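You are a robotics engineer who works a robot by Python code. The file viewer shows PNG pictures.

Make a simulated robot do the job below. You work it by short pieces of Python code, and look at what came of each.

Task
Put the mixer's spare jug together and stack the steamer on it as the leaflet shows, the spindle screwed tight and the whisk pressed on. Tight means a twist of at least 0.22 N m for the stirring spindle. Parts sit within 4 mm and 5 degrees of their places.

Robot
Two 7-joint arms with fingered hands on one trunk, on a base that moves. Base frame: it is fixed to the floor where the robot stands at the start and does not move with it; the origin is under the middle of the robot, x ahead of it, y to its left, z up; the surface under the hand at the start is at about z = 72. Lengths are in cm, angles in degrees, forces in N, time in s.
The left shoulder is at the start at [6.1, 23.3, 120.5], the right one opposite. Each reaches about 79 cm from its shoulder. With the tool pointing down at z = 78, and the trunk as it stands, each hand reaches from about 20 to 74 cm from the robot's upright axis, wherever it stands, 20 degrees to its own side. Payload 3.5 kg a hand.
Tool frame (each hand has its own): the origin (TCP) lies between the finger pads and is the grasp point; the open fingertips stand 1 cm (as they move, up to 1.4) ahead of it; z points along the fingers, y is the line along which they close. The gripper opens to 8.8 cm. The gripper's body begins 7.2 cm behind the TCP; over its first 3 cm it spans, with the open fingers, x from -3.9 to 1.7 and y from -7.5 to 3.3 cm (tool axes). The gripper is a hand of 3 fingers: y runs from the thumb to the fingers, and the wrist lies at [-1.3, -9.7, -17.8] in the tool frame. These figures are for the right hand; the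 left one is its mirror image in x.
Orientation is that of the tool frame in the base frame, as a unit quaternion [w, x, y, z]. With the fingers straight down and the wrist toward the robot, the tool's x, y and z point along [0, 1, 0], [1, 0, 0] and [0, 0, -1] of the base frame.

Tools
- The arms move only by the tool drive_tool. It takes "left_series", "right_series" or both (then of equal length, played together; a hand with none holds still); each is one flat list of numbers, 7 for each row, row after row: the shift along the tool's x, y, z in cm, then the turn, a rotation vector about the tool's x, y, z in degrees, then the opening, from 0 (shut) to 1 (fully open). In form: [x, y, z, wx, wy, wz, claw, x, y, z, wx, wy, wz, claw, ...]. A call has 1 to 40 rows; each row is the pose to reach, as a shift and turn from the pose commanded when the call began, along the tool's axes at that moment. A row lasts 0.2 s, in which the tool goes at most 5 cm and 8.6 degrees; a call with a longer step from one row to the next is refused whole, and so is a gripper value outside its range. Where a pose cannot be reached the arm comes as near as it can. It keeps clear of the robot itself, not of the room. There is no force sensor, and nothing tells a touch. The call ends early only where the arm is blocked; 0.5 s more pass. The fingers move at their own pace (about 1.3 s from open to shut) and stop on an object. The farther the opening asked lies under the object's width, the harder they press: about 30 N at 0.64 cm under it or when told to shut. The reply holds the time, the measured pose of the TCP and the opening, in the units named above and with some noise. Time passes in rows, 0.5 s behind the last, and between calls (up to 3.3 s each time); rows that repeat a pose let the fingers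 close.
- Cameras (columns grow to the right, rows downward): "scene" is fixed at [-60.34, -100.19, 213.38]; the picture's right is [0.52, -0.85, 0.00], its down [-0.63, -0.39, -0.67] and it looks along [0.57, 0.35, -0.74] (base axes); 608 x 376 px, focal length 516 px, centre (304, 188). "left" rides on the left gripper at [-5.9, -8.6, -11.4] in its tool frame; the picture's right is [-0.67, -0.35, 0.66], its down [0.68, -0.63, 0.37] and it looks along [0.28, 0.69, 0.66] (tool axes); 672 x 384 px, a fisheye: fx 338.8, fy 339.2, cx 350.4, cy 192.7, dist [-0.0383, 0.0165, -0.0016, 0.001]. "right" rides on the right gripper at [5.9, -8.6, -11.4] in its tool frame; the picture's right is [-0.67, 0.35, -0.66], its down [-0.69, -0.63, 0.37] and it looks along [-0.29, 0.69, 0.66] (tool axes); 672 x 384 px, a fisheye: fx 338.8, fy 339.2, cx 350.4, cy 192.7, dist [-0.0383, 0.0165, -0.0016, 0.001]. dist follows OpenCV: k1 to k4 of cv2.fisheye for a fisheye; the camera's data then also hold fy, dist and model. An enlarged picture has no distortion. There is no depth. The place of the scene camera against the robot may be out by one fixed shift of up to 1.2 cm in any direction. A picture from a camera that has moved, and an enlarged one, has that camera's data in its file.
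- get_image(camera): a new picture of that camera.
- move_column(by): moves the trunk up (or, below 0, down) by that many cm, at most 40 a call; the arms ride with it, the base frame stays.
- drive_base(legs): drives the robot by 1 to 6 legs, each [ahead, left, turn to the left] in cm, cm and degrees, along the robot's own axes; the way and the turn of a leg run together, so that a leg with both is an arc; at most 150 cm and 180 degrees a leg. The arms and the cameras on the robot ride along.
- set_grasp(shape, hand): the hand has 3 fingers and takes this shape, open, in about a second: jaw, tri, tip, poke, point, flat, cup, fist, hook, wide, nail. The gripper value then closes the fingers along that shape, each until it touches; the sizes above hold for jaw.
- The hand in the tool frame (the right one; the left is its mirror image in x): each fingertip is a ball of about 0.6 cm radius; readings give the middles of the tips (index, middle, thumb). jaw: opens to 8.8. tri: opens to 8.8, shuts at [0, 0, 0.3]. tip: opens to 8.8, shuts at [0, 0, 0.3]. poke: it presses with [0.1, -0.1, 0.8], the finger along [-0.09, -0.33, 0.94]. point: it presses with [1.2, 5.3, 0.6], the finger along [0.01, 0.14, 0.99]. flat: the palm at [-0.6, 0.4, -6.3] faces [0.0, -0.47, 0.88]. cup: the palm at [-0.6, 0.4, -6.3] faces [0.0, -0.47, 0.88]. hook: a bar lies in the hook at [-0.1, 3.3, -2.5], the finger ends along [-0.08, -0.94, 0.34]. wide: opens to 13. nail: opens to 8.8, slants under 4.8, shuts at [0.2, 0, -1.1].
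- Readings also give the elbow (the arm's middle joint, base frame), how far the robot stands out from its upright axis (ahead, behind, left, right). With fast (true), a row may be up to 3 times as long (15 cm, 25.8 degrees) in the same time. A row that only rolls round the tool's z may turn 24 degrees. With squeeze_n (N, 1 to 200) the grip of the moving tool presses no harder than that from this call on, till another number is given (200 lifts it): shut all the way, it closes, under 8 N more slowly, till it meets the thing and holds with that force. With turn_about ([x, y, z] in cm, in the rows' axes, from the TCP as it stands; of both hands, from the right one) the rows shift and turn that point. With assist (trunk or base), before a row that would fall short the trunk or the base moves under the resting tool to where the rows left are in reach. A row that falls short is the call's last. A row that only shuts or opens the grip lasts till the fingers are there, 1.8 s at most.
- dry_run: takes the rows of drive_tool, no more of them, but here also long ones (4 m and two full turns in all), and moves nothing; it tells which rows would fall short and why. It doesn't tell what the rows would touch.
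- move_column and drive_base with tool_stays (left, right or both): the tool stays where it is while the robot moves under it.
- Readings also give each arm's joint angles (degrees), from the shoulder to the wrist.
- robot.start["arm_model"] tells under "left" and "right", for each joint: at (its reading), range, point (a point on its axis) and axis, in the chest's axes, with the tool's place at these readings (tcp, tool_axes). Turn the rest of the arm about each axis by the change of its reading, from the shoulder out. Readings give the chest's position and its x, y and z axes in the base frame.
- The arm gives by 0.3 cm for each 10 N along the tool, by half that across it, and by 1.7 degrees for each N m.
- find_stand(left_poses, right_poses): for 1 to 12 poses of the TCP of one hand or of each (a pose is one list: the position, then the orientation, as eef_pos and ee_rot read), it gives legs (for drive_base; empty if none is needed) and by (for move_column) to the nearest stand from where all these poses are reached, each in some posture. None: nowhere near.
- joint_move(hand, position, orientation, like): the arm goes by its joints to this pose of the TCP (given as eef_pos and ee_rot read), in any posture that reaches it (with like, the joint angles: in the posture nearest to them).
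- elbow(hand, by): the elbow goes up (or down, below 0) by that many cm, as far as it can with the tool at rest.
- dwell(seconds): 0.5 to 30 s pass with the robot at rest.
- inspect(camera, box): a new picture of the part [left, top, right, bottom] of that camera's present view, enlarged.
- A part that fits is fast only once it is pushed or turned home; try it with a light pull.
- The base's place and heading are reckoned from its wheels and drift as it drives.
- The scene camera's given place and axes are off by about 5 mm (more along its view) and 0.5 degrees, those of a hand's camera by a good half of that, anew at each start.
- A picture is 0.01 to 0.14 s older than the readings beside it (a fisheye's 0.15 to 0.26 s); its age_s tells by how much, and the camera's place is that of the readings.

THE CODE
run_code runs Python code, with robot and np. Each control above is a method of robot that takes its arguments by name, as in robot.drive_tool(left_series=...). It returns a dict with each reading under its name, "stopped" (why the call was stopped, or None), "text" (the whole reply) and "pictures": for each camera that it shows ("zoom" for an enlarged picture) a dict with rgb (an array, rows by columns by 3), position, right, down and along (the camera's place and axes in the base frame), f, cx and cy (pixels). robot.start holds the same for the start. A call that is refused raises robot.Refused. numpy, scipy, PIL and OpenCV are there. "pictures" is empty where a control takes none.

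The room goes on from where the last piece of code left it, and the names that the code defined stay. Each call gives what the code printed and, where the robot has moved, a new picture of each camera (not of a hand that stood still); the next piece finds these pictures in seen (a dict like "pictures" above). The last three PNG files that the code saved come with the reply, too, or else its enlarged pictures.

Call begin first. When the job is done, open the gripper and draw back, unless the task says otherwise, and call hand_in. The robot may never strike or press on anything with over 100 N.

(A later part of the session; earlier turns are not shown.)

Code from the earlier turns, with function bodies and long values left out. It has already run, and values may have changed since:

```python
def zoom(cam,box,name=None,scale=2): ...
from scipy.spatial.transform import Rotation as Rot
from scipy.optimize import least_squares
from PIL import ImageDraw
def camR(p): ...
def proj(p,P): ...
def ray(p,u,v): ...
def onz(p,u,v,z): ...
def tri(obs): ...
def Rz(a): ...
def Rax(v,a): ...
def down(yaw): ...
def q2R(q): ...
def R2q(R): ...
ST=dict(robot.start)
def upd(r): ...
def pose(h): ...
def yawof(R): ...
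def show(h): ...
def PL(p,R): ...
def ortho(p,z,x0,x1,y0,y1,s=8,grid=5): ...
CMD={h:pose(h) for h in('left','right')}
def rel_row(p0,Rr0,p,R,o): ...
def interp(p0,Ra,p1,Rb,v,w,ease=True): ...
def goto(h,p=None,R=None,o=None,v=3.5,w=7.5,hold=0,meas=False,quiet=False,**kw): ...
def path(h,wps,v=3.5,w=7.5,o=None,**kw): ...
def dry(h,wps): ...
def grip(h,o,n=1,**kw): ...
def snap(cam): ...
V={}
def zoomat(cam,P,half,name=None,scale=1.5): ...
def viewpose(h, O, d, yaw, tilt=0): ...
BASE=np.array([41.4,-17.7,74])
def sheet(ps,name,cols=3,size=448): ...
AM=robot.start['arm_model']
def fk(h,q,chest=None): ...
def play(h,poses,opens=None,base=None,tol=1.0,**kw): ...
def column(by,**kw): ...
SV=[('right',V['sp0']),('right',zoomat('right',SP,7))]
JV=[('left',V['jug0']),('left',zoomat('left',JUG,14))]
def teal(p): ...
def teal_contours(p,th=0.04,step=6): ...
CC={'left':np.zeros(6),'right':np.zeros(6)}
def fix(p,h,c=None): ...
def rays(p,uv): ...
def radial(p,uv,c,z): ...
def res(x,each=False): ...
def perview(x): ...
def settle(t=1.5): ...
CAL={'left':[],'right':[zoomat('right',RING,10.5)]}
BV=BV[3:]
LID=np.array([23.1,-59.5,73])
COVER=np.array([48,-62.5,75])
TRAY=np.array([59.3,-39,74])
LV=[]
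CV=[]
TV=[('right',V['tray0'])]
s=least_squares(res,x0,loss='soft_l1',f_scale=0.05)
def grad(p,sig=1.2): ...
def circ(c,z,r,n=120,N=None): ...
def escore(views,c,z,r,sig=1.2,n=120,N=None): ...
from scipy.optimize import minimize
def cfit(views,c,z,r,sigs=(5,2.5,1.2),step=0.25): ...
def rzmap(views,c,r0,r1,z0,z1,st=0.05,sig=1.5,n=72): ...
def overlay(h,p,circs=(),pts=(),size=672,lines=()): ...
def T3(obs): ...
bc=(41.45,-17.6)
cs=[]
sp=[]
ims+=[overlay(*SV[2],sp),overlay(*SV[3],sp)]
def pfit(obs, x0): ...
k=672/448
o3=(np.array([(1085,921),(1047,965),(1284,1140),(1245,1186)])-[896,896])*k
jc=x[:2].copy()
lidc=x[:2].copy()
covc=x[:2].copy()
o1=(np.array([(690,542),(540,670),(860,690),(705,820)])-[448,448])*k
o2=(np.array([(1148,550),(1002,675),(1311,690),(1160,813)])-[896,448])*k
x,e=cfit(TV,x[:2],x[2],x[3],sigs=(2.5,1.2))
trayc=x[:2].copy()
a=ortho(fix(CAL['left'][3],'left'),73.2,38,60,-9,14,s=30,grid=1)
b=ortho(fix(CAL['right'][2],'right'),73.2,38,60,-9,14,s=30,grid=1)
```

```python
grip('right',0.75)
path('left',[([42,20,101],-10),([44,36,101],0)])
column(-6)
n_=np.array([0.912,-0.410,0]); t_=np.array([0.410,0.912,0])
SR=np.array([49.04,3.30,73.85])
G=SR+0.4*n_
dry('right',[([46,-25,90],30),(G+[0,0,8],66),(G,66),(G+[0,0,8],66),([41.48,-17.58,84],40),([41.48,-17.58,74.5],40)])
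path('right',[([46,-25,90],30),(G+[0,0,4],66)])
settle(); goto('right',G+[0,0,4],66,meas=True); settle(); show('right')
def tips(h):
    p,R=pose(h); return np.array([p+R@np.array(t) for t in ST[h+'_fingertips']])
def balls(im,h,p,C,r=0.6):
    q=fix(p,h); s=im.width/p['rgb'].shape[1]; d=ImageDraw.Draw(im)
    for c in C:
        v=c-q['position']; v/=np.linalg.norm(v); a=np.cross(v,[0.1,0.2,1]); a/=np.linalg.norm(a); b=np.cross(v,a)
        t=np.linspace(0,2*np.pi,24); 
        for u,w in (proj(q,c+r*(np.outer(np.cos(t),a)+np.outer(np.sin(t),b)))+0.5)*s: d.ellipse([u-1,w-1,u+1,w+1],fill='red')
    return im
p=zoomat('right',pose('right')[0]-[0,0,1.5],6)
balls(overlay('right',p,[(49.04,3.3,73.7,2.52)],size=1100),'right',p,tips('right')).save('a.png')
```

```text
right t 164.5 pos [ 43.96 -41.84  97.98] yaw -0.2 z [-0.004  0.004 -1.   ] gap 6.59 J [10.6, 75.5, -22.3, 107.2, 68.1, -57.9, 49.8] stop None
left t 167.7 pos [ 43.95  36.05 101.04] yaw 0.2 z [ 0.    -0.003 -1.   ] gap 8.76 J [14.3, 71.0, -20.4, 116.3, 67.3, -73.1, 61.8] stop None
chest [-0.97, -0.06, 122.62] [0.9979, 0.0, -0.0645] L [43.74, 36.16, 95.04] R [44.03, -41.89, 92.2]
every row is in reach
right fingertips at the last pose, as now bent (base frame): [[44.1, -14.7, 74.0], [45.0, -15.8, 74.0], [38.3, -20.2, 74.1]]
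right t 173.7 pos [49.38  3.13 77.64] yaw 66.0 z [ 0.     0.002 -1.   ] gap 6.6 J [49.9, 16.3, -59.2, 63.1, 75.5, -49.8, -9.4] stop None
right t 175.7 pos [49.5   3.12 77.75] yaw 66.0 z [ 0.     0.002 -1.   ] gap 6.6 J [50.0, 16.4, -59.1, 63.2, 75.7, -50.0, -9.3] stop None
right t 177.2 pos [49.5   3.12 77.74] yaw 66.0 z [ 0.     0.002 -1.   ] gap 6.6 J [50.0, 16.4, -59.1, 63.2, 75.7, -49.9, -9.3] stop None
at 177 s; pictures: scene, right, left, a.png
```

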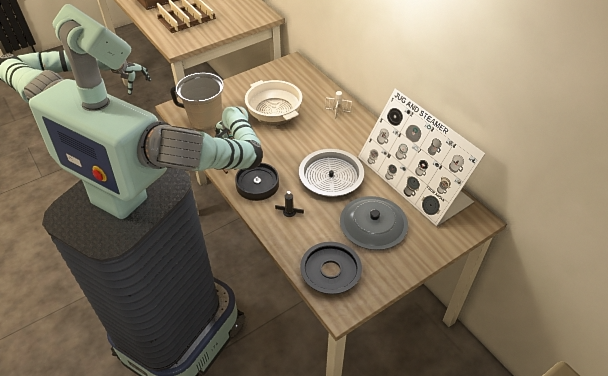

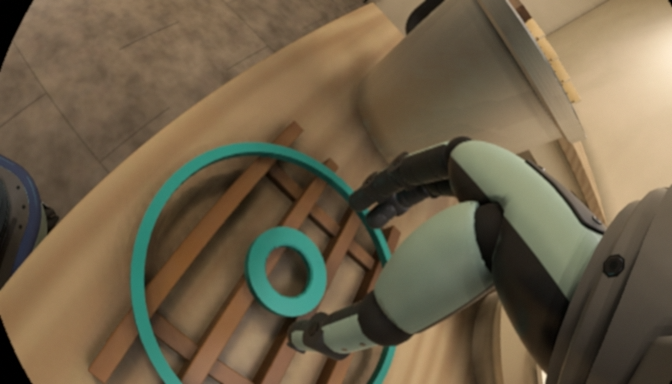

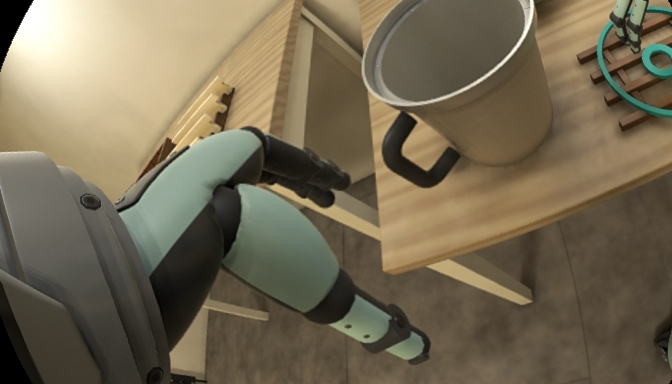

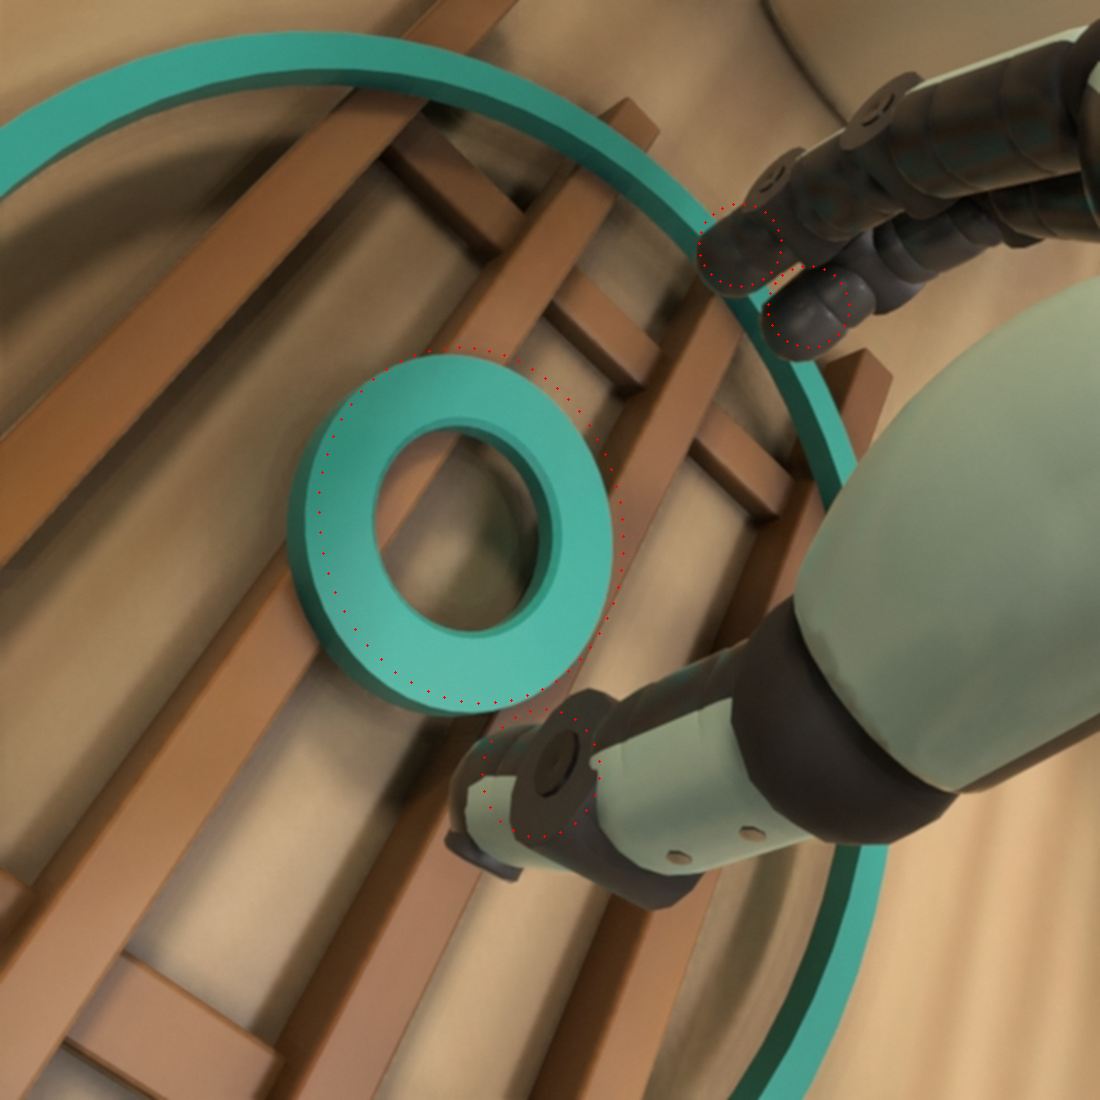

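```python
NEAR=[('right',p)]
for pp,yw in [(G+[1.5,-4,6],66),(G+[-2,-5,5],30),(G+[-3,-4,5],-5)]:
    goto('right',pp,yw,quiet=True,meas=True); settle(2); show('right')
    NEAR.append(('right',zoomat('right',SR,7)))
def tealpts(p,th=0.04,step=6):
    cs=teal_contours(p,th,step); uv=np.vstack(cs); H,W=p['rgb'].shape[:2]
    return uv[(uv[:,0]>3)&(uv[:,0]<W-4)&(uv[:,1]>3)&(uv[:,1]<H-4)]
def ringres(q,uv,x):
    zb=x[12]; o=[]
    for k in range(2):
        cx,cy,zt,ro,ri=x[13+5*k:18+5*k]
        a,b=radial(q,uv,(cx,cy),zt),radial(q,uv,(cx,cy),zb)
        o+= [np.minimum(a,b)-ro,np.maximum(a,b)-ri]
    o=np.array(o); return o[np.abs(o).argmin(0),np.arange(len(uv))]
allv=[(h,p) for h in CAL for p in CAL[h]]+NEAR
dat2=[]
for h,p in allv:
    uv=tealpts(p); r_=ringres(fix(p,h),uv,s.x); dat2.append((h,p,uv[np.abs(r_)<0.45]))
def res2(x,each=False):
    out=[ringres(fix(p,h,x[:6] if h=='left' else x[6:12]),uv,x) for h,p,uv in dat2]
    return out if each else np.concatenate(out+[x[:12]*1.0])
s2=least_squares(res2,s.x,loss='soft_l1',f_scale=0.05)
print(s2.x[:6],s2.x[6:12],s2.x[12],s2.x[13:18],s2.x[18:]); print([round(float(np.median(np.abs(o))),3) for o in res2(s2.x,True)])
for h,p,uv in dat2:
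    q=fix(p,h,s2.x[:6] if h=='left' else s2.x[6:12])
    def f(d):
        qq=dict(q); qq['position']=q['position']+d; return ringres(qq,uv,s2.x)
    t=least_squares(f,np.zeros(3),loss='soft_l1',f_scale=0.03); print(h,t.x,round(float(np.median(np.abs(t.fun))),3))
sheet([p for _,p in NEAR],'a.png',4,336)
```

```text
right t 180.1 pos [50.72 -0.96 79.98] yaw 66.1 z [-0.007 -0.003 -1.   ] gap 6.6 J [50.3, 22.6, -57.2, 67.9, 81.0, -53.9, -10.6] stop None
right t 183.9 pos [47.44 -1.81 78.76] yaw 30.0 z [ 0.006 -0.006 -1.   ] gap 6.6 J [36.0, 20.4, -51.9, 86.4, 37.2, -66.9, 49.5] stop None
right t 187.6 pos [46.45 -0.91 78.99] yaw -4.9 z [-0.003  0.    -1.   ] gap 6.6 J [27.6, 4.1, -42.3, 84.7, 16.1, -91.6, 84.0] stop None
[-0.011  0.033 -0.272 -0.357 -0.316 -0.539] [-0.28  -0.375 -0.152 -0.15   0.255 -0.031] 73.21888145921777 [49.375  2.49  73.778  8.681  8.038] [49.035  3.326 73.718  2.523  1.47 ]
[0.013, 0.069, 0.082, 0.034, 0.02, 0.035, 0.03, 0.039, 0.073, 0.017, 0.02, 0.039, 0.048, 0.084, 0.125, 0.114]
left [-0.01   0.007  0.003] 0.011
left [-0.027 -0.063  0.111] 0.01
left [-0.016  0.14   0.044] 0.012
left [ 0.038 -0.055 -0.102] 0.014
left [-0.045  0.006  0.062] 0.01
left [0.016 0.043 0.028] 0.019
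right [ 0.052  0.063 -0.1  ] 0.019
right [-0.    -0.033 -0.104] 0.015
right [-0.099  0.047  0.075] 0.015
right [0.    0.01  0.019] 0.012
right [ 0.01  -0.023  0.016] 0.014
right [ 0.026 -0.018  0.065] 0.014
right [ 0.064  0.059 -0.01 ] 0.014
right [ 0.042 -0.091 -0.042] 0.012
right [-0.088  0.137 -0.038] 0.011
right [ 0.089 -0.086  0.047] 0.012
at 188 s; pictures: scene, right, a.png
```

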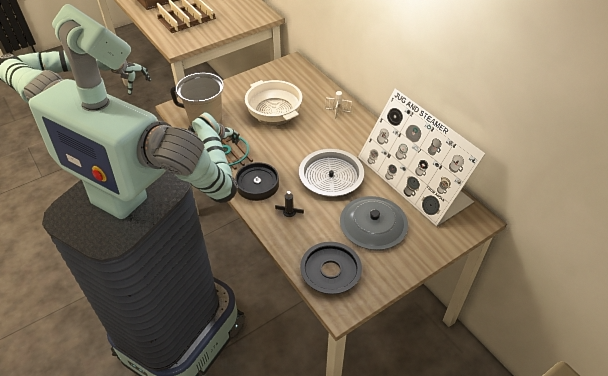

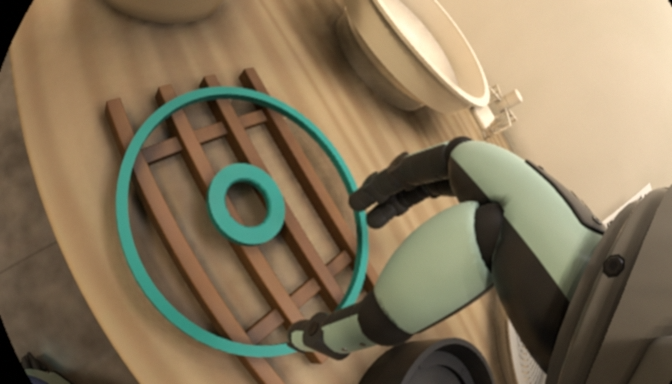

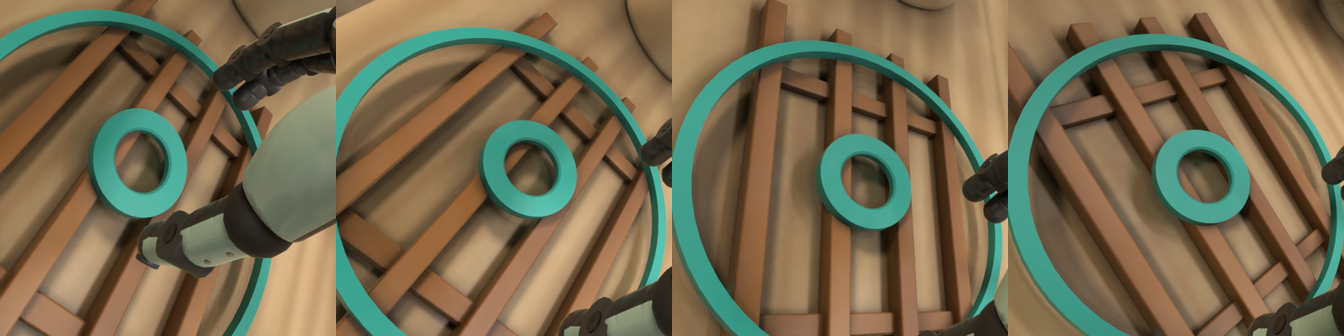

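```python
CC['left']=s2.x[:6].copy(); CC['right']=s2.x[6:12].copy()
def fine(h,p,R,n=2,tol=0.08,t=0.8,**kw):
    if np.isscalar(R): R=down(R)
    for i in range(n):
        settle(t); pm,Rm=pose(h)
        if np.linalg.norm(pm-p)<tol: break
        goto(h,p,R,meas=True,quiet=True,**kw)
    else: settle(t)
    CMD[h]=(np.array(p,float),R); show(h)
goto('right',G+[0,0,2.5],66,meas=True); fine('right',G+[0,0,2.5],66)
goto('right',G+[0,0,0.05],66,v=0.8); settle(); show('right'); print(tips('right'))
p=zoomat('right',pose('right')[0],6)
a=balls(overlay('right',p,[(49.04,3.3,73.7,2.52)],size=672),'right',p,tips('right'))
p=zoomat('left',pose('right')[0],7)
b=balls(overlay('left',p,[(49.04,3.3,73.7,2.52)],size=672),'left',p,tips('right'))
sheet([a,b],'a.png',2,672)
```

```text
right t 190.6 pos [49.42  3.35 76.35] yaw 65.6 z [ 0.     0.002 -1.   ] gap 6.6 J [51.6, 16.0, -63.8, 60.0, 77.6, -44.8, -10.8] stop None
right t 194.2 pos [49.41  3.23 76.2 ] yaw 66.1 z [ 0.003 -0.005 -1.   ] gap 6.6 J [51.8, 15.8, -63.9, 59.7, 77.6, -45.2, -11.1] stop None
right t 195.6 pos [49.38  3.28 73.92] yaw 66.1 z [ 0.003 -0.005 -1.   ] gap 6.6 J [50.7, 12.8, -63.6, 53.3, 79.2, -42.2, -17.6] stop None
right t 197.1 pos [49.38  3.28 73.92] yaw 66.1 z [ 0.003 -0.005 -1.   ] gap 6.6 J [50.7, 12.8, -63.6, 53.3, 79.2, -42.2, -17.6] stop None
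[[50.468  7.062 73.495]
 [51.766  6.488 73.602]
 [47.754 -0.343 73.642]]
at 197 s; pictures: scene, right, a.png
```

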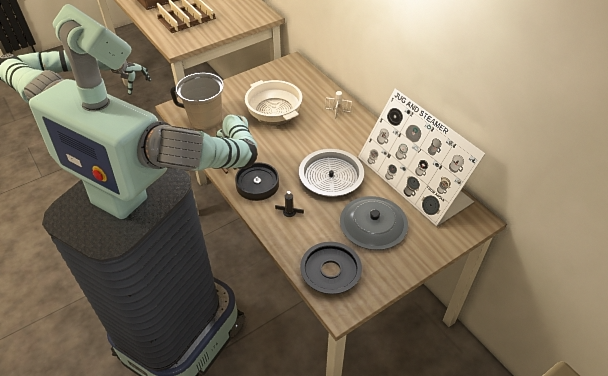

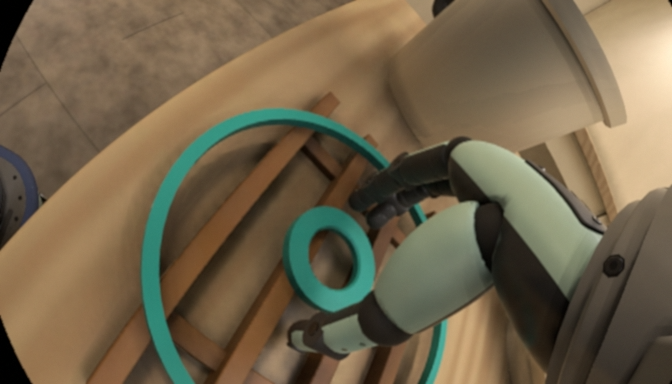

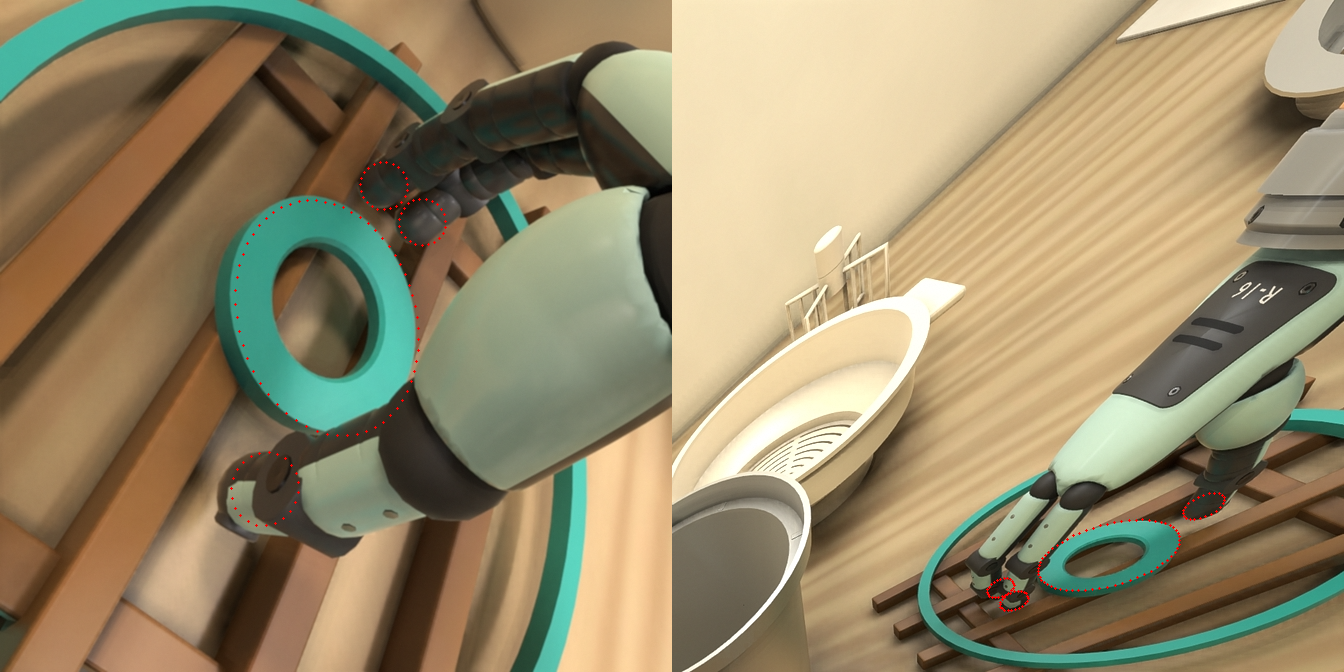

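```python
grip('right',0.3,n=4,squeeze_n=6); settle(1); print(ST['right_fingertips'],ST['right_finger_gap'])
goto('right',G+[0,0,4],66,v=0.8); settle(); show('right'); print(ST['right_fingertips'])
p=zoomat('right',pose('right')[0],5); pl=zoomat('left',pose('right')[0],6)
sheet([p,pl],'a.png',2,672)
```

```text
right t 198.7 pos [49.38  3.29 73.92] yaw 66.1 z [ 0.003 -0.005 -1.   ] gap 4.32 J [50.7, 12.8, -63.6, 53.3, 79.2, -42.2, -17.6] stop None
[[0.47, 2.85, 0.26], [-0.98, 2.56, 0.32], [-0.01, -2.95, 0.25]] 4.32
right t 201.4 pos [49.34  3.21 77.69] yaw 66.1 z [ 0.003 -0.005 -1.   ] gap 4.3 J [52.3, 17.3, -63.5, 63.3, 76.7, -47.4, -7.4] stop None
right t 202.9 pos [49.33  3.22 77.66] yaw 66.1 z [ 0.003 -0.005 -1.   ] gap 4.29 J [52.3, 17.3, -63.5, 63.3, 76.7, -47.4, -7.5] stop None
[[0.53, 2.8, 0.26], [-0.98, 2.56, 0.32], [-0.01, -2.95, 0.25]]
at 203 s; pictures: scene, right, a.png
```

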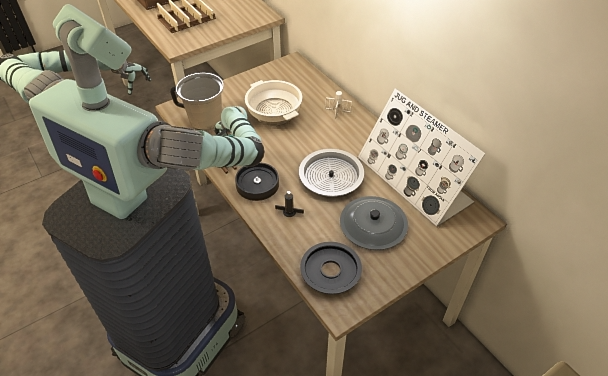

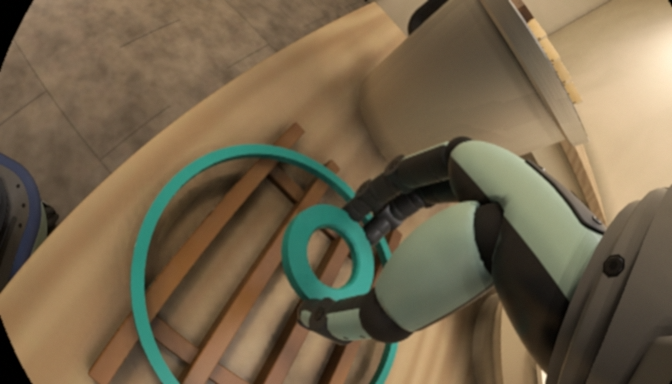

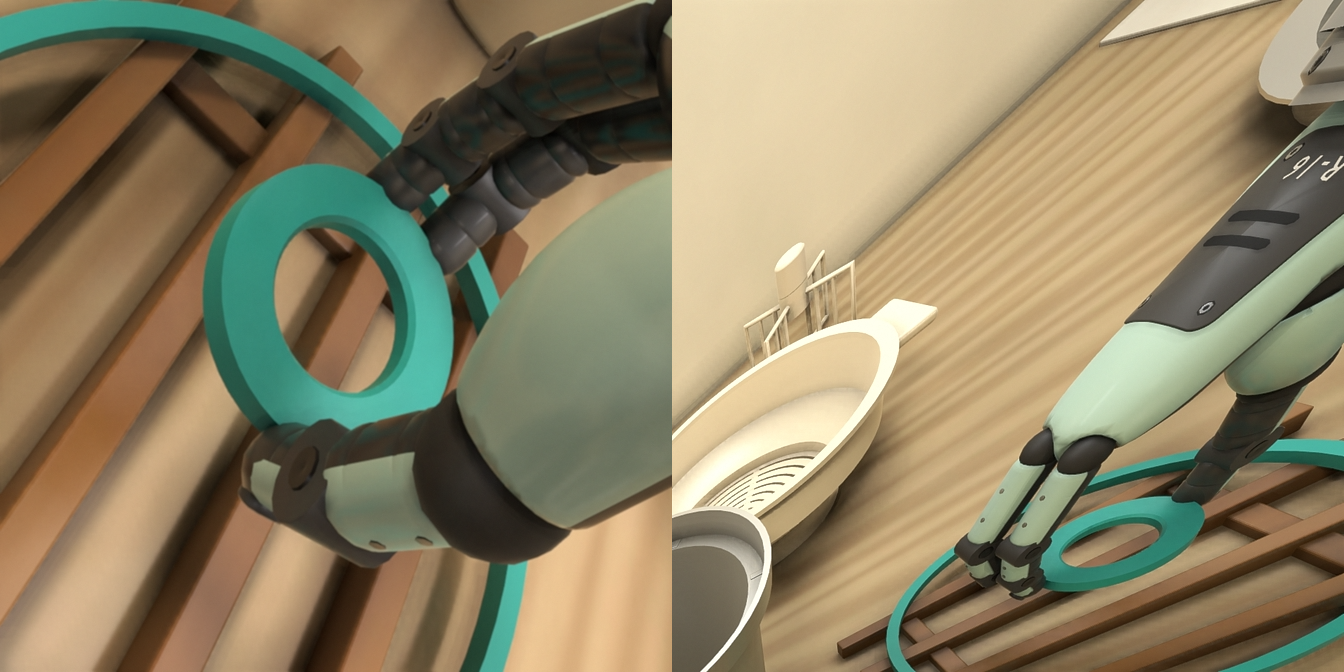

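```python
def ringfit(h,p,c0,ro,ri,th,gate=0.5,tilt=True,N0=(0,0),uv=None):
    q=fix(p,h); uv=tealpts(p,step=3) if uv is None else uv; o,d=rays(q,uv)
    def f(x,d):
        Rr=Rot.from_rotvec([-x[4],x[3],0]).as_matrix() if tilt else np.eye(3)
        oo=(o-x[:3])@Rr; dd=d@Rr; rr=[]
        for z in(0,-th):
            P=oo+dd*((z-oo[2])/dd[:,2])[:,None]; rr.append(np.hypot(P[:,0],P[:,1]))
        e=np.array([np.minimum(*rr)-ro,np.maximum(*rr)-ri]); return e[np.abs(e).argmin(0),np.arange(len(d))]
    x=np.r_[c0,N0]
    for g in(gate,gate/2,gate/5):
        m=np.abs(f(x,d))<g
        t=least_squares(lambda x:np.r_[f(x,d[m]),x[3:]*0.1],x,loss='cauchy',f_scale=g/6); x=t.x
    return x,int(m.sum()),round(float(np.std(t.fun)),3)
BC=np.array([41.48,-17.58,0.])
def cfix(views,c,circs,sigs=(3,1.5)):
    x=np.array(c[:2],float)
    for sg in sigs:
        o=minimize(lambda x:-sum(escore(views,x,z,r,sg) for z,r in circs),x,method='Nelder-Mead',options=dict(initial_simplex=np.vstack([x,x+np.eye(2)*0.15]),xatol=0.003,fatol=1e-5)); x=o.x
    return x
cs=[]
for z,r in [(75.95,7.95),(75.95,7.4),(74.25,7.0),(74.2,5.8),(74.55,1.25),(75.9,0.4)]:
    x,e=cfit(BV,bc,z,r,sigs=(2.5,1.2)); print('base',x,round(e,3)); cs.append(x)
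path('right',[(G+[0,0,7],66),(BC+[0,0,81],45),(BC+[0,0,78],45)]); fine('right',BC+[0,0,78],45)
p=zoomat('right',pose('right')[0]-[0,0,1.5],6)
x,n,e=ringfit('right',p,pose('right')[0]-[0,0,0.2],2.523,1.47,0.5); print(x,n,e)
pt,Rt=pose('right'); print('in tool',Rt.T@(x[:3]-pt))
st=cfix([('right',p)],BC,[(74.47,1.27),(75.88,0.41)]); print('stud',st)
overlay('right',p,[(x[0],x[1],x[2],2.523,x[3],x[4]),(st[0],st[1],74.47,1.27),(st[0],st[1],75.88,.41)],size=1000).save('a.png')
```

```text
base [ 41.537 -17.527  75.882   7.914] 0.382
base [ 41.378 -17.597  76.174   7.348] 0.478
base [ 41.402 -17.591  74.492   6.939] 0.446
base [ 41.533 -17.538  74.22    5.801] 0.422
base [ 41.526 -17.541  74.337   1.353] 0.559
base [ 41.536 -17.482  75.954   0.417] 0.434
right t 205.6 pos [ 41.46 -17.42  77.84] yaw 45.2 z [ 0.    -0.004 -1.   ] gap 4.31 J [29.3, 52.4, -57.2, 102.3, 55.5, -43.7, 21.9] stop None
right t 208.9 pos [ 41.5  -17.54  78.07] yaw 44.8 z [ 0.006 -0.002 -1.   ] gap 4.31 J [29.0, 52.4, -56.7, 102.4, 54.9, -43.6, 22.5] stop None
[ 41.071 -17.163  77.817  -0.055   0.012] 587 0.025
in tool [ 0.571 -0.039  0.25 ]
stud [ 41.442 -17.393]
at 209 s; pictures: scene, right, a.png
```

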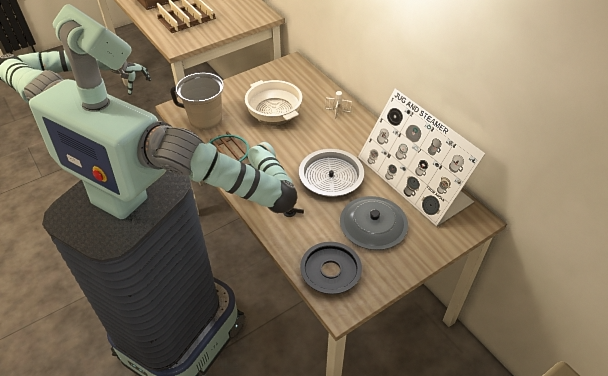

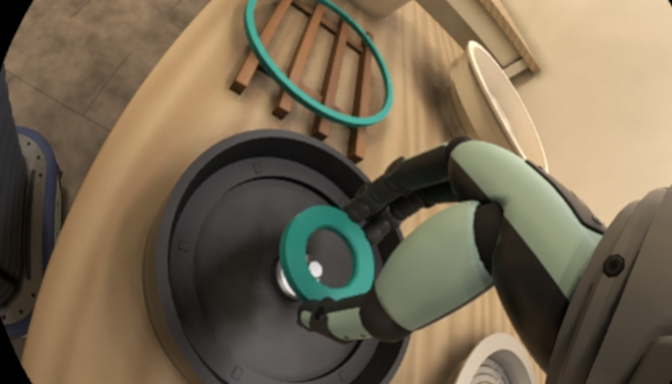

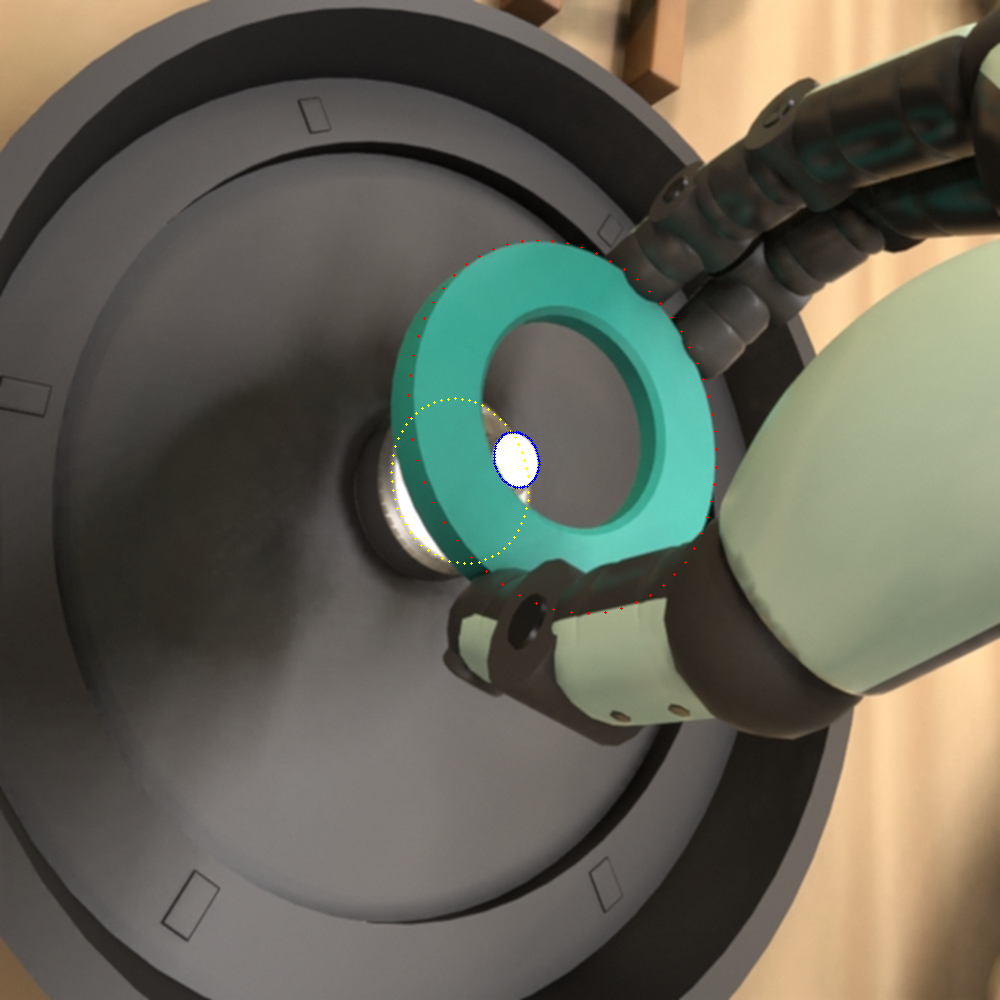

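```python
T=np.array([41.48+0.43,-17.47-0.38,75.55])
goto('right',[T[0],T[1],77.5],45,meas=True,v=1); goto('right',T,45,v=0.8); settle(); show('right')
p=zoomat('right',pose('right')[0]-[0,0,0.5],4.5)
pt,Rt=pose('right')
x,n,e=ringfit('right',p,pt+Rt@[0.57,-0.04,0.25],2.523,1.47,0.5); print(x,n,e)
st=cfix([('right',p)],BC,[(74.47,1.27),(75.88,0.41)]); print('stud',st)
overlay('right',p,[(x[0],x[1],x[2],2.523,x[3],x[4]),(st[0],st[1],74.47,1.27),(st[0],st[1],75.88,.41)],size=900).save('a.png')
```

```text
right t 210.2 pos [ 42.03 -17.9   77.45] yaw 44.7 z [-0.008  0.001 -1.   ] gap 4.31 J [30.0, 52.1, -57.6, 100.0, 57.1, -42.2, 20.2] stop None
right t 211.5 pos [ 41.93 -17.95  75.5 ] yaw 44.7 z [-0.008  0.001 -1.   ] gap 4.26 J [29.4, 50.2, -58.5, 96.4, 56.0, -39.4, 17.8] stop None
right t 213.0 pos [ 41.95 -17.96  75.52] yaw 44.7 z [-0.008  0.001 -1.   ] gap 4.34 J [29.4, 50.3, -58.5, 96.4, 56.0, -39.5, 17.8] stop None
[ 41.377 -17.641  75.298  -0.066   0.036] 808 0.02
stud [ 41.399 -17.482]
at 213 s; pictures: scene, right, a.png
```

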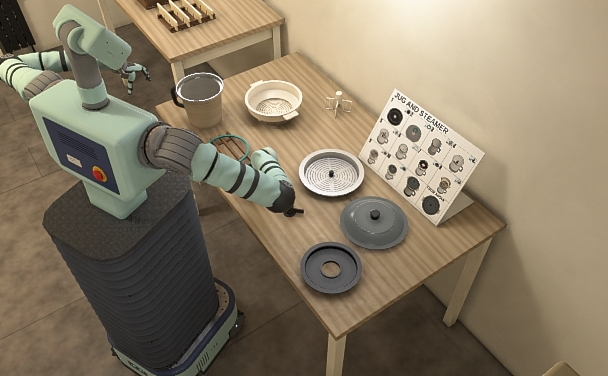

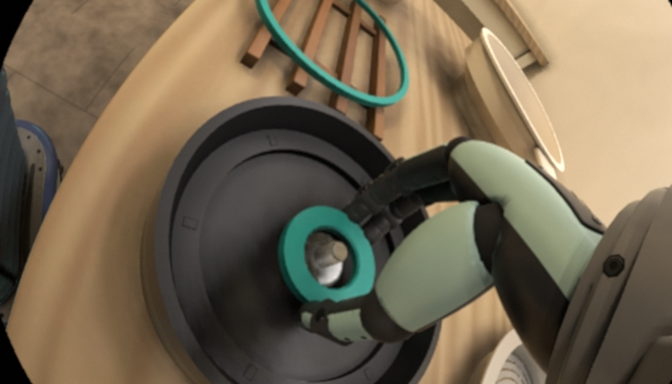

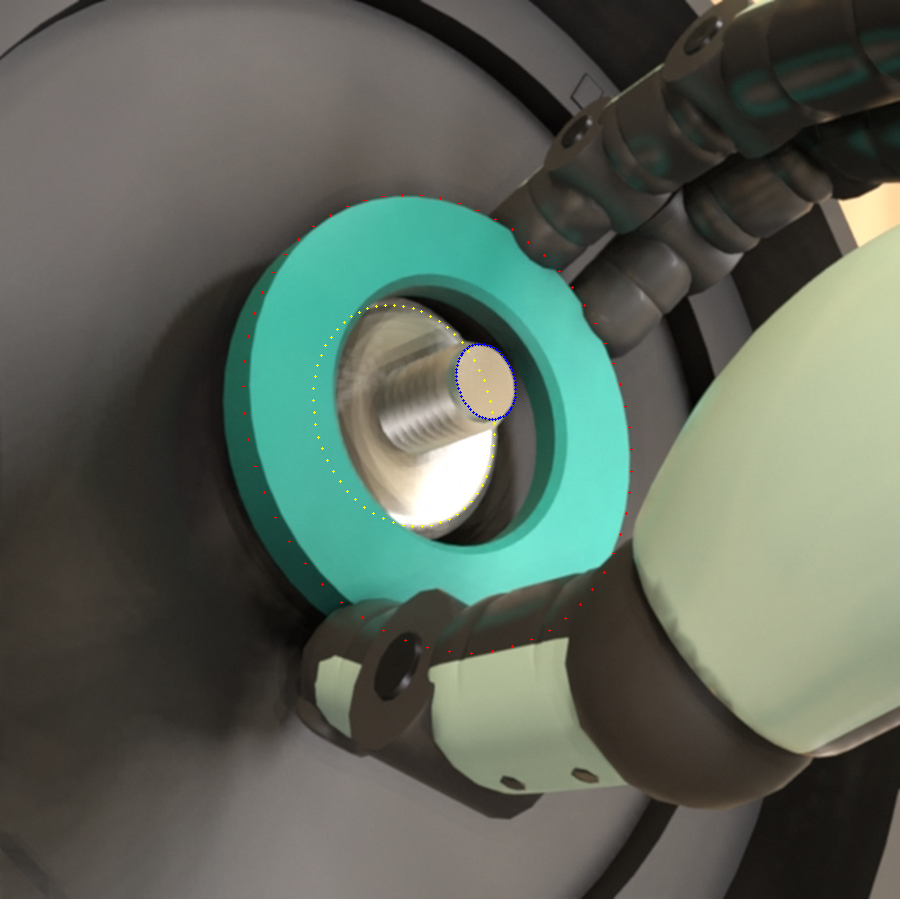

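```python
T2=T+[0.03,0.15,0]
goto('right',T2,45,quiet=True); goto('right',T2-[0,0,0.9],45,v=0.3); settle(); show('right'); print(ST['right_fingertips'])
p=zoomat('right',pose('right')[0]-[0,0,0.5],4.5)
pt,Rt=pose('right')
x,n,e=ringfit('right',p,pt+Rt@[0.57,-0.04,0.25],2.523,1.47,0.5); print(x,n,e,Rt.T@(x[:3]-pt))
st=cfix([('right',p)],BC,[(74.47,1.27),(75.88,0.41)]); print('stud',st)
overlay('right',p,[],size=900).save('a.png')
```

```text
right t 214.9 pos [ 41.79 -17.76  74.82] yaw 44.7 z [-0.009  0.004 -1.   ] gap 4.3 J [29.1, 49.3, -58.8, 95.1, 55.5, -38.6, 17.2] stop None
right t 216.4 pos [ 41.79 -17.76  74.82] yaw 44.8 z [-0.008  0.006 -1.   ] gap 4.29 J [29.1, 49.3, -58.8, 95.1, 55.4, -38.5, 17.1] stop None
[[0.49, 2.71, 0.39], [-0.87, 2.6, 0.31], [-0.01, -2.95, 0.22]]
[ 41.354 -17.391  74.733  -0.061   0.05 ] 773 0.032 [ 0.568 -0.049  0.093]
stud [ 41.552 -17.439]
at 216 s; pictures: scene, right, a.png
```

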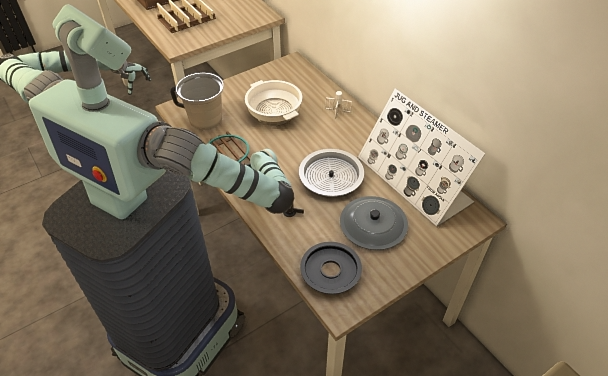

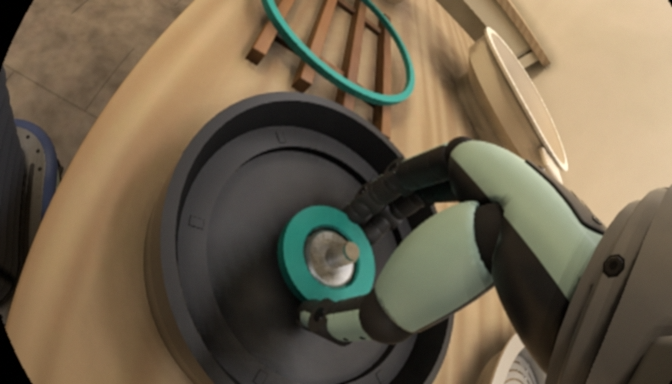

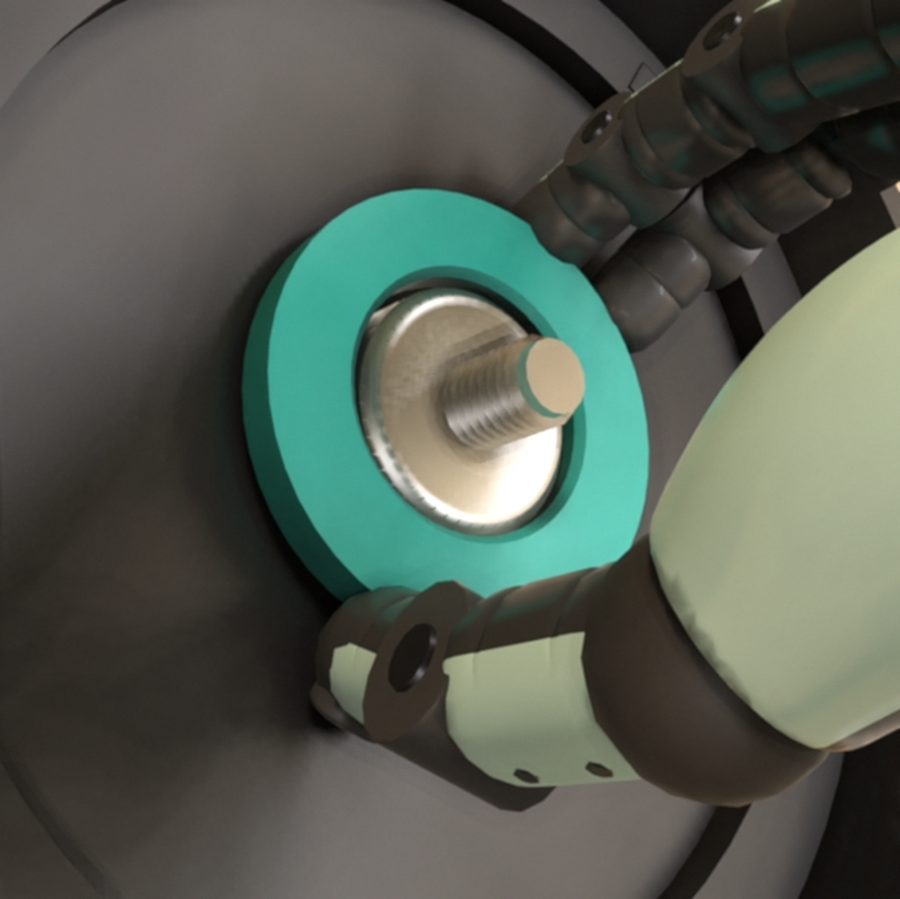

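```python
goto('right',T2-[0,0,0.7],45,quiet=True)
grip('right',0.68,n=2)
goto('right',T2+[0,0,4],45,v=1.5,quiet=True)
pp,R=viewpose('right',BASE,24,45); goto('right',pp,R,meas=True); settle(2)
p=zoomat('right',BASE,9.5)
x,n,e=ringfit('right',p,[41.48,-17.5,74.3],2.523,1.47,0.5); print(x,n,e)
st=cfix([('right',p)],BC,[(74.47,1.27),(75.88,0.41)]); print('stud',st, cfix([('right',p)],BC,[(75.95,7.92),(75.95,7.38),(74.2,5.8)]))
p2=zoomat('right',BASE,3.5)
sheet([p,p2],'a.png',2,672)
```

```text
right t 218.5 pos [ 41.95 -17.76  74.77] yaw 44.8 z [-0.007  0.003 -1.   ] gap 6.03 J [29.2, 49.3, -58.7, 95.2, 55.4, -38.7, 17.3] stop None
right t 221.6 pos [ 44.46 -23.92  84.01] yaw 45.1 z [-0.     0.004 -1.   ] gap 6.07 J [35.6, 65.0, -56.9, 103.3, 75.9, -40.4, 9.4] stop None
[ 41.197 -17.412  74.706  -0.009   0.013] 323 0.032
stud [ 41.378 -17.257] [ 41.294 -17.315]
at 224 s; pictures: scene, right, a.png
```

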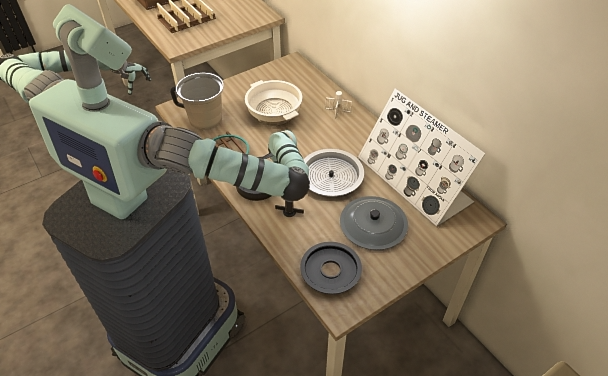

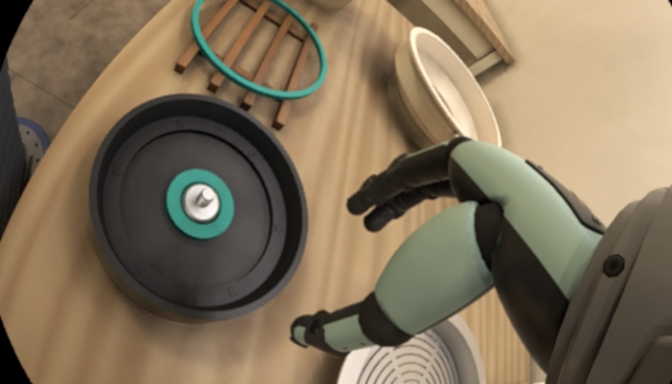

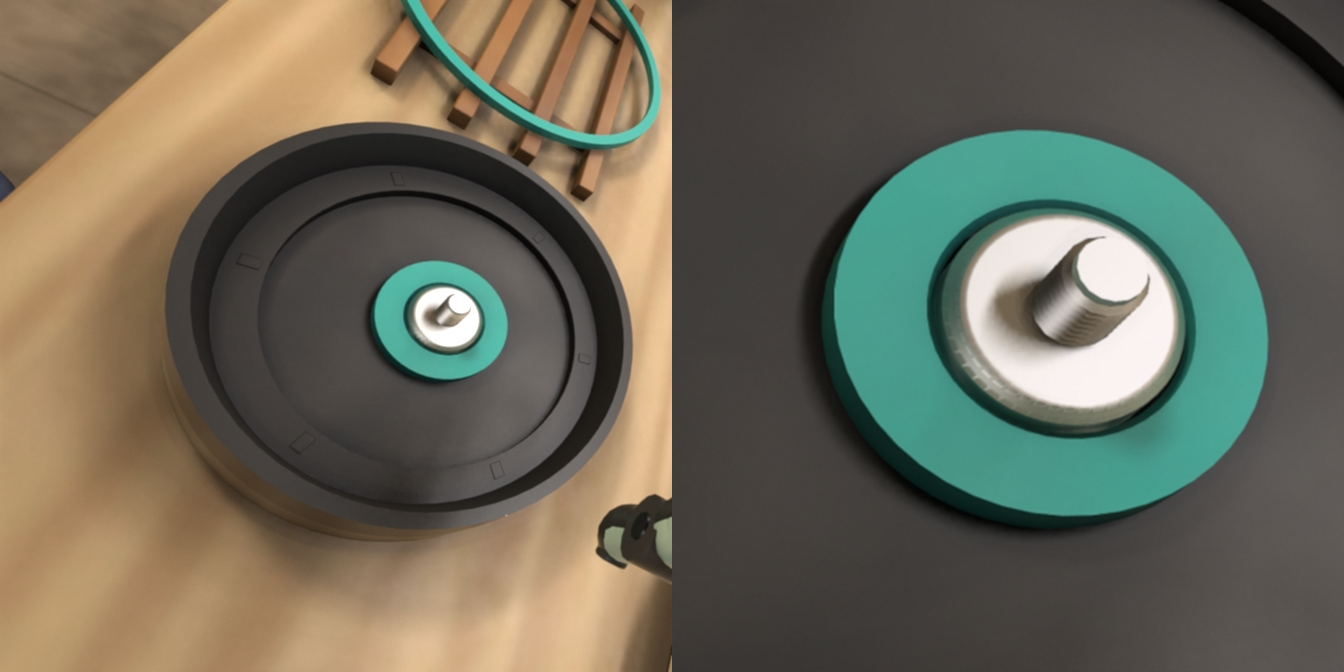

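```python
JV=[JV[0],JV[1],JV[2]]
x,e=cfit(JV,jc,88.8,9.1,sigs=(2.5,1.2)); print(x,e); jc=x[:2].copy()
hp,_=T3([(JV[0],185/1.5,745/1.5),(JV[1],(535-448)*k,(1268-896)*k)]); print(hp,_,np.degrees(np.arctan2(*(hp[:2]-jc)[::-1])))
def ik(h,p,R,q0,chest=None,wq=0.002):
    lo,hi=np.array(AM[h]['range']).T
    def f(q):
        pp,RR,_=fk(h,q,chest); return np.r_[pp-p,np.degrees(Rot.from_matrix(R.T@RR).as_rotvec())*0.3,(q-q0)*wq]
    o=least_squares(f,np.clip(q0,lo+2.1,hi-2.1),bounds=(lo+2,hi-2)); return o.x,np.linalg.norm(o.fun[:6])
def chest_at(x,y,th):
    cp=np.array(ST['chest position']); cR=np.array(ST['chest axes']).T; x0,y0,t0=ST['robot x, y, heading']
    M=Rz(th-t0); return M@(cp-[x0,y0,0])+[x,y,0],M@cR
def u_(a): return np.array([np.cos(np.radians(a)),np.sin(np.radians(a)),0])
ch=chest_at(9.7+4*.912,21.6-4*.41,-24)
for c,ax,z in[(jc,95,88.4),(jc,95,96),((51,2.5),66,96),(BC,37,96),(BC,37,90.8)]:
    c=np.array([c[0],c[1],z])
    for h,a in(('left',ax),('right',ax+180)):
        q,e=ik(h,c+8.97*u_(a),down(a+180),np.array([45,45,-40,80,90,-70,-10.]),ch); print(h,c,np.round(q),round(e,2))
```

```text
[61.044 22.597 88.873  9.081] 0.459717359277126
[57.561 33.82  85.935] [0.12, 0.12] 107.24551059563942
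left [61.044 22.597 88.4  ] [ 11.  68. -24. 111. 102. -61. -21.] 0.0
right [61.044 22.597 88.4  ] [ 74. -11. -36.  22. 104. -92. -60.] 0.01
left [61.044 22.597 96.   ] [ 14.  76. -18. 118. 110. -66. -13.] 0.0
right [61.044 22.597 96.   ] [  74.   -3.  -41.   42.  112. -100.  -42.] 0.0
left [51.   2.5 96. ] [ 49.  46. -46. 106. 108. -81. -10.] 0.0
right [51.   2.5 96. ] [ 48.  48. -45. 107. 110. -82. -12.] 0.0
left [ 41.48 -17.58  96.  ] [ 74.  -3. -43.  45. 111. -98. -39.] 0.0
right [ 41.48 -17.58  96.  ] [  6.  75. -10. 119. 112. -69. -16.] 0.0
left [ 41.48 -17.58  90.8 ] [ 71.  -7. -41.  36. 106. -94. -49.] 0.01
right [ 41.48 -17.58  90.8 ] [  6.  71. -17. 114. 106. -63. -22.] 0.0
at 224 s; pictures: none, as the robot has not moved
```

```python
def drive(legs,**kw):
    r=upd(robot.drive_base(legs=legs,**kw))
    extra=[l for l in r['text'].split('\n') if l.split(':')[0] not in r]
    if extra or r['stopped']: print('TEXT',extra,r['stopped'])
    for h in('left','right'): CMD[h]=pose(h)
    print('robot',r['robot x, y, heading'],'L',r['left_eef_pos'],'R',r['right_eef_pos'],r['stands out'])
goto('right',[45,-24,99],20,meas=True,o=0.5); goto('left',[44,30,99],-20,meas=True,o=0.5)
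drive([[0,0,-24],[0,23.5,0]])
settle(1)
zoom('scene',[20,60,300,330],'a.png',2)
```

```text
right t 225.5 pos [ 45.1  -23.86  98.87] yaw 20.1 z [ 0.003 -0.002 -1.   ] gap 4.41 J [44.3, 75.0, -47.0, 123.9, 73.1, -69.0, 62.6] stop None
left t 226.9 pos [43.81 30.14 98.94] yaw -20.0 z [-0.002  0.006 -1.   ] gap 4.13 J [26.2, 78.8, -27.5, 122.5, 79.7, -67.0, 48.0] stop None
robot [9.84, 21.63, -24.5] L [62.27, 30.75, 98.74] R [40.97, -18.78, 98.78] [50.8, 26.3, 59.7, 57.0]
at 231 s; pictures: scene, right, left, a.png
```

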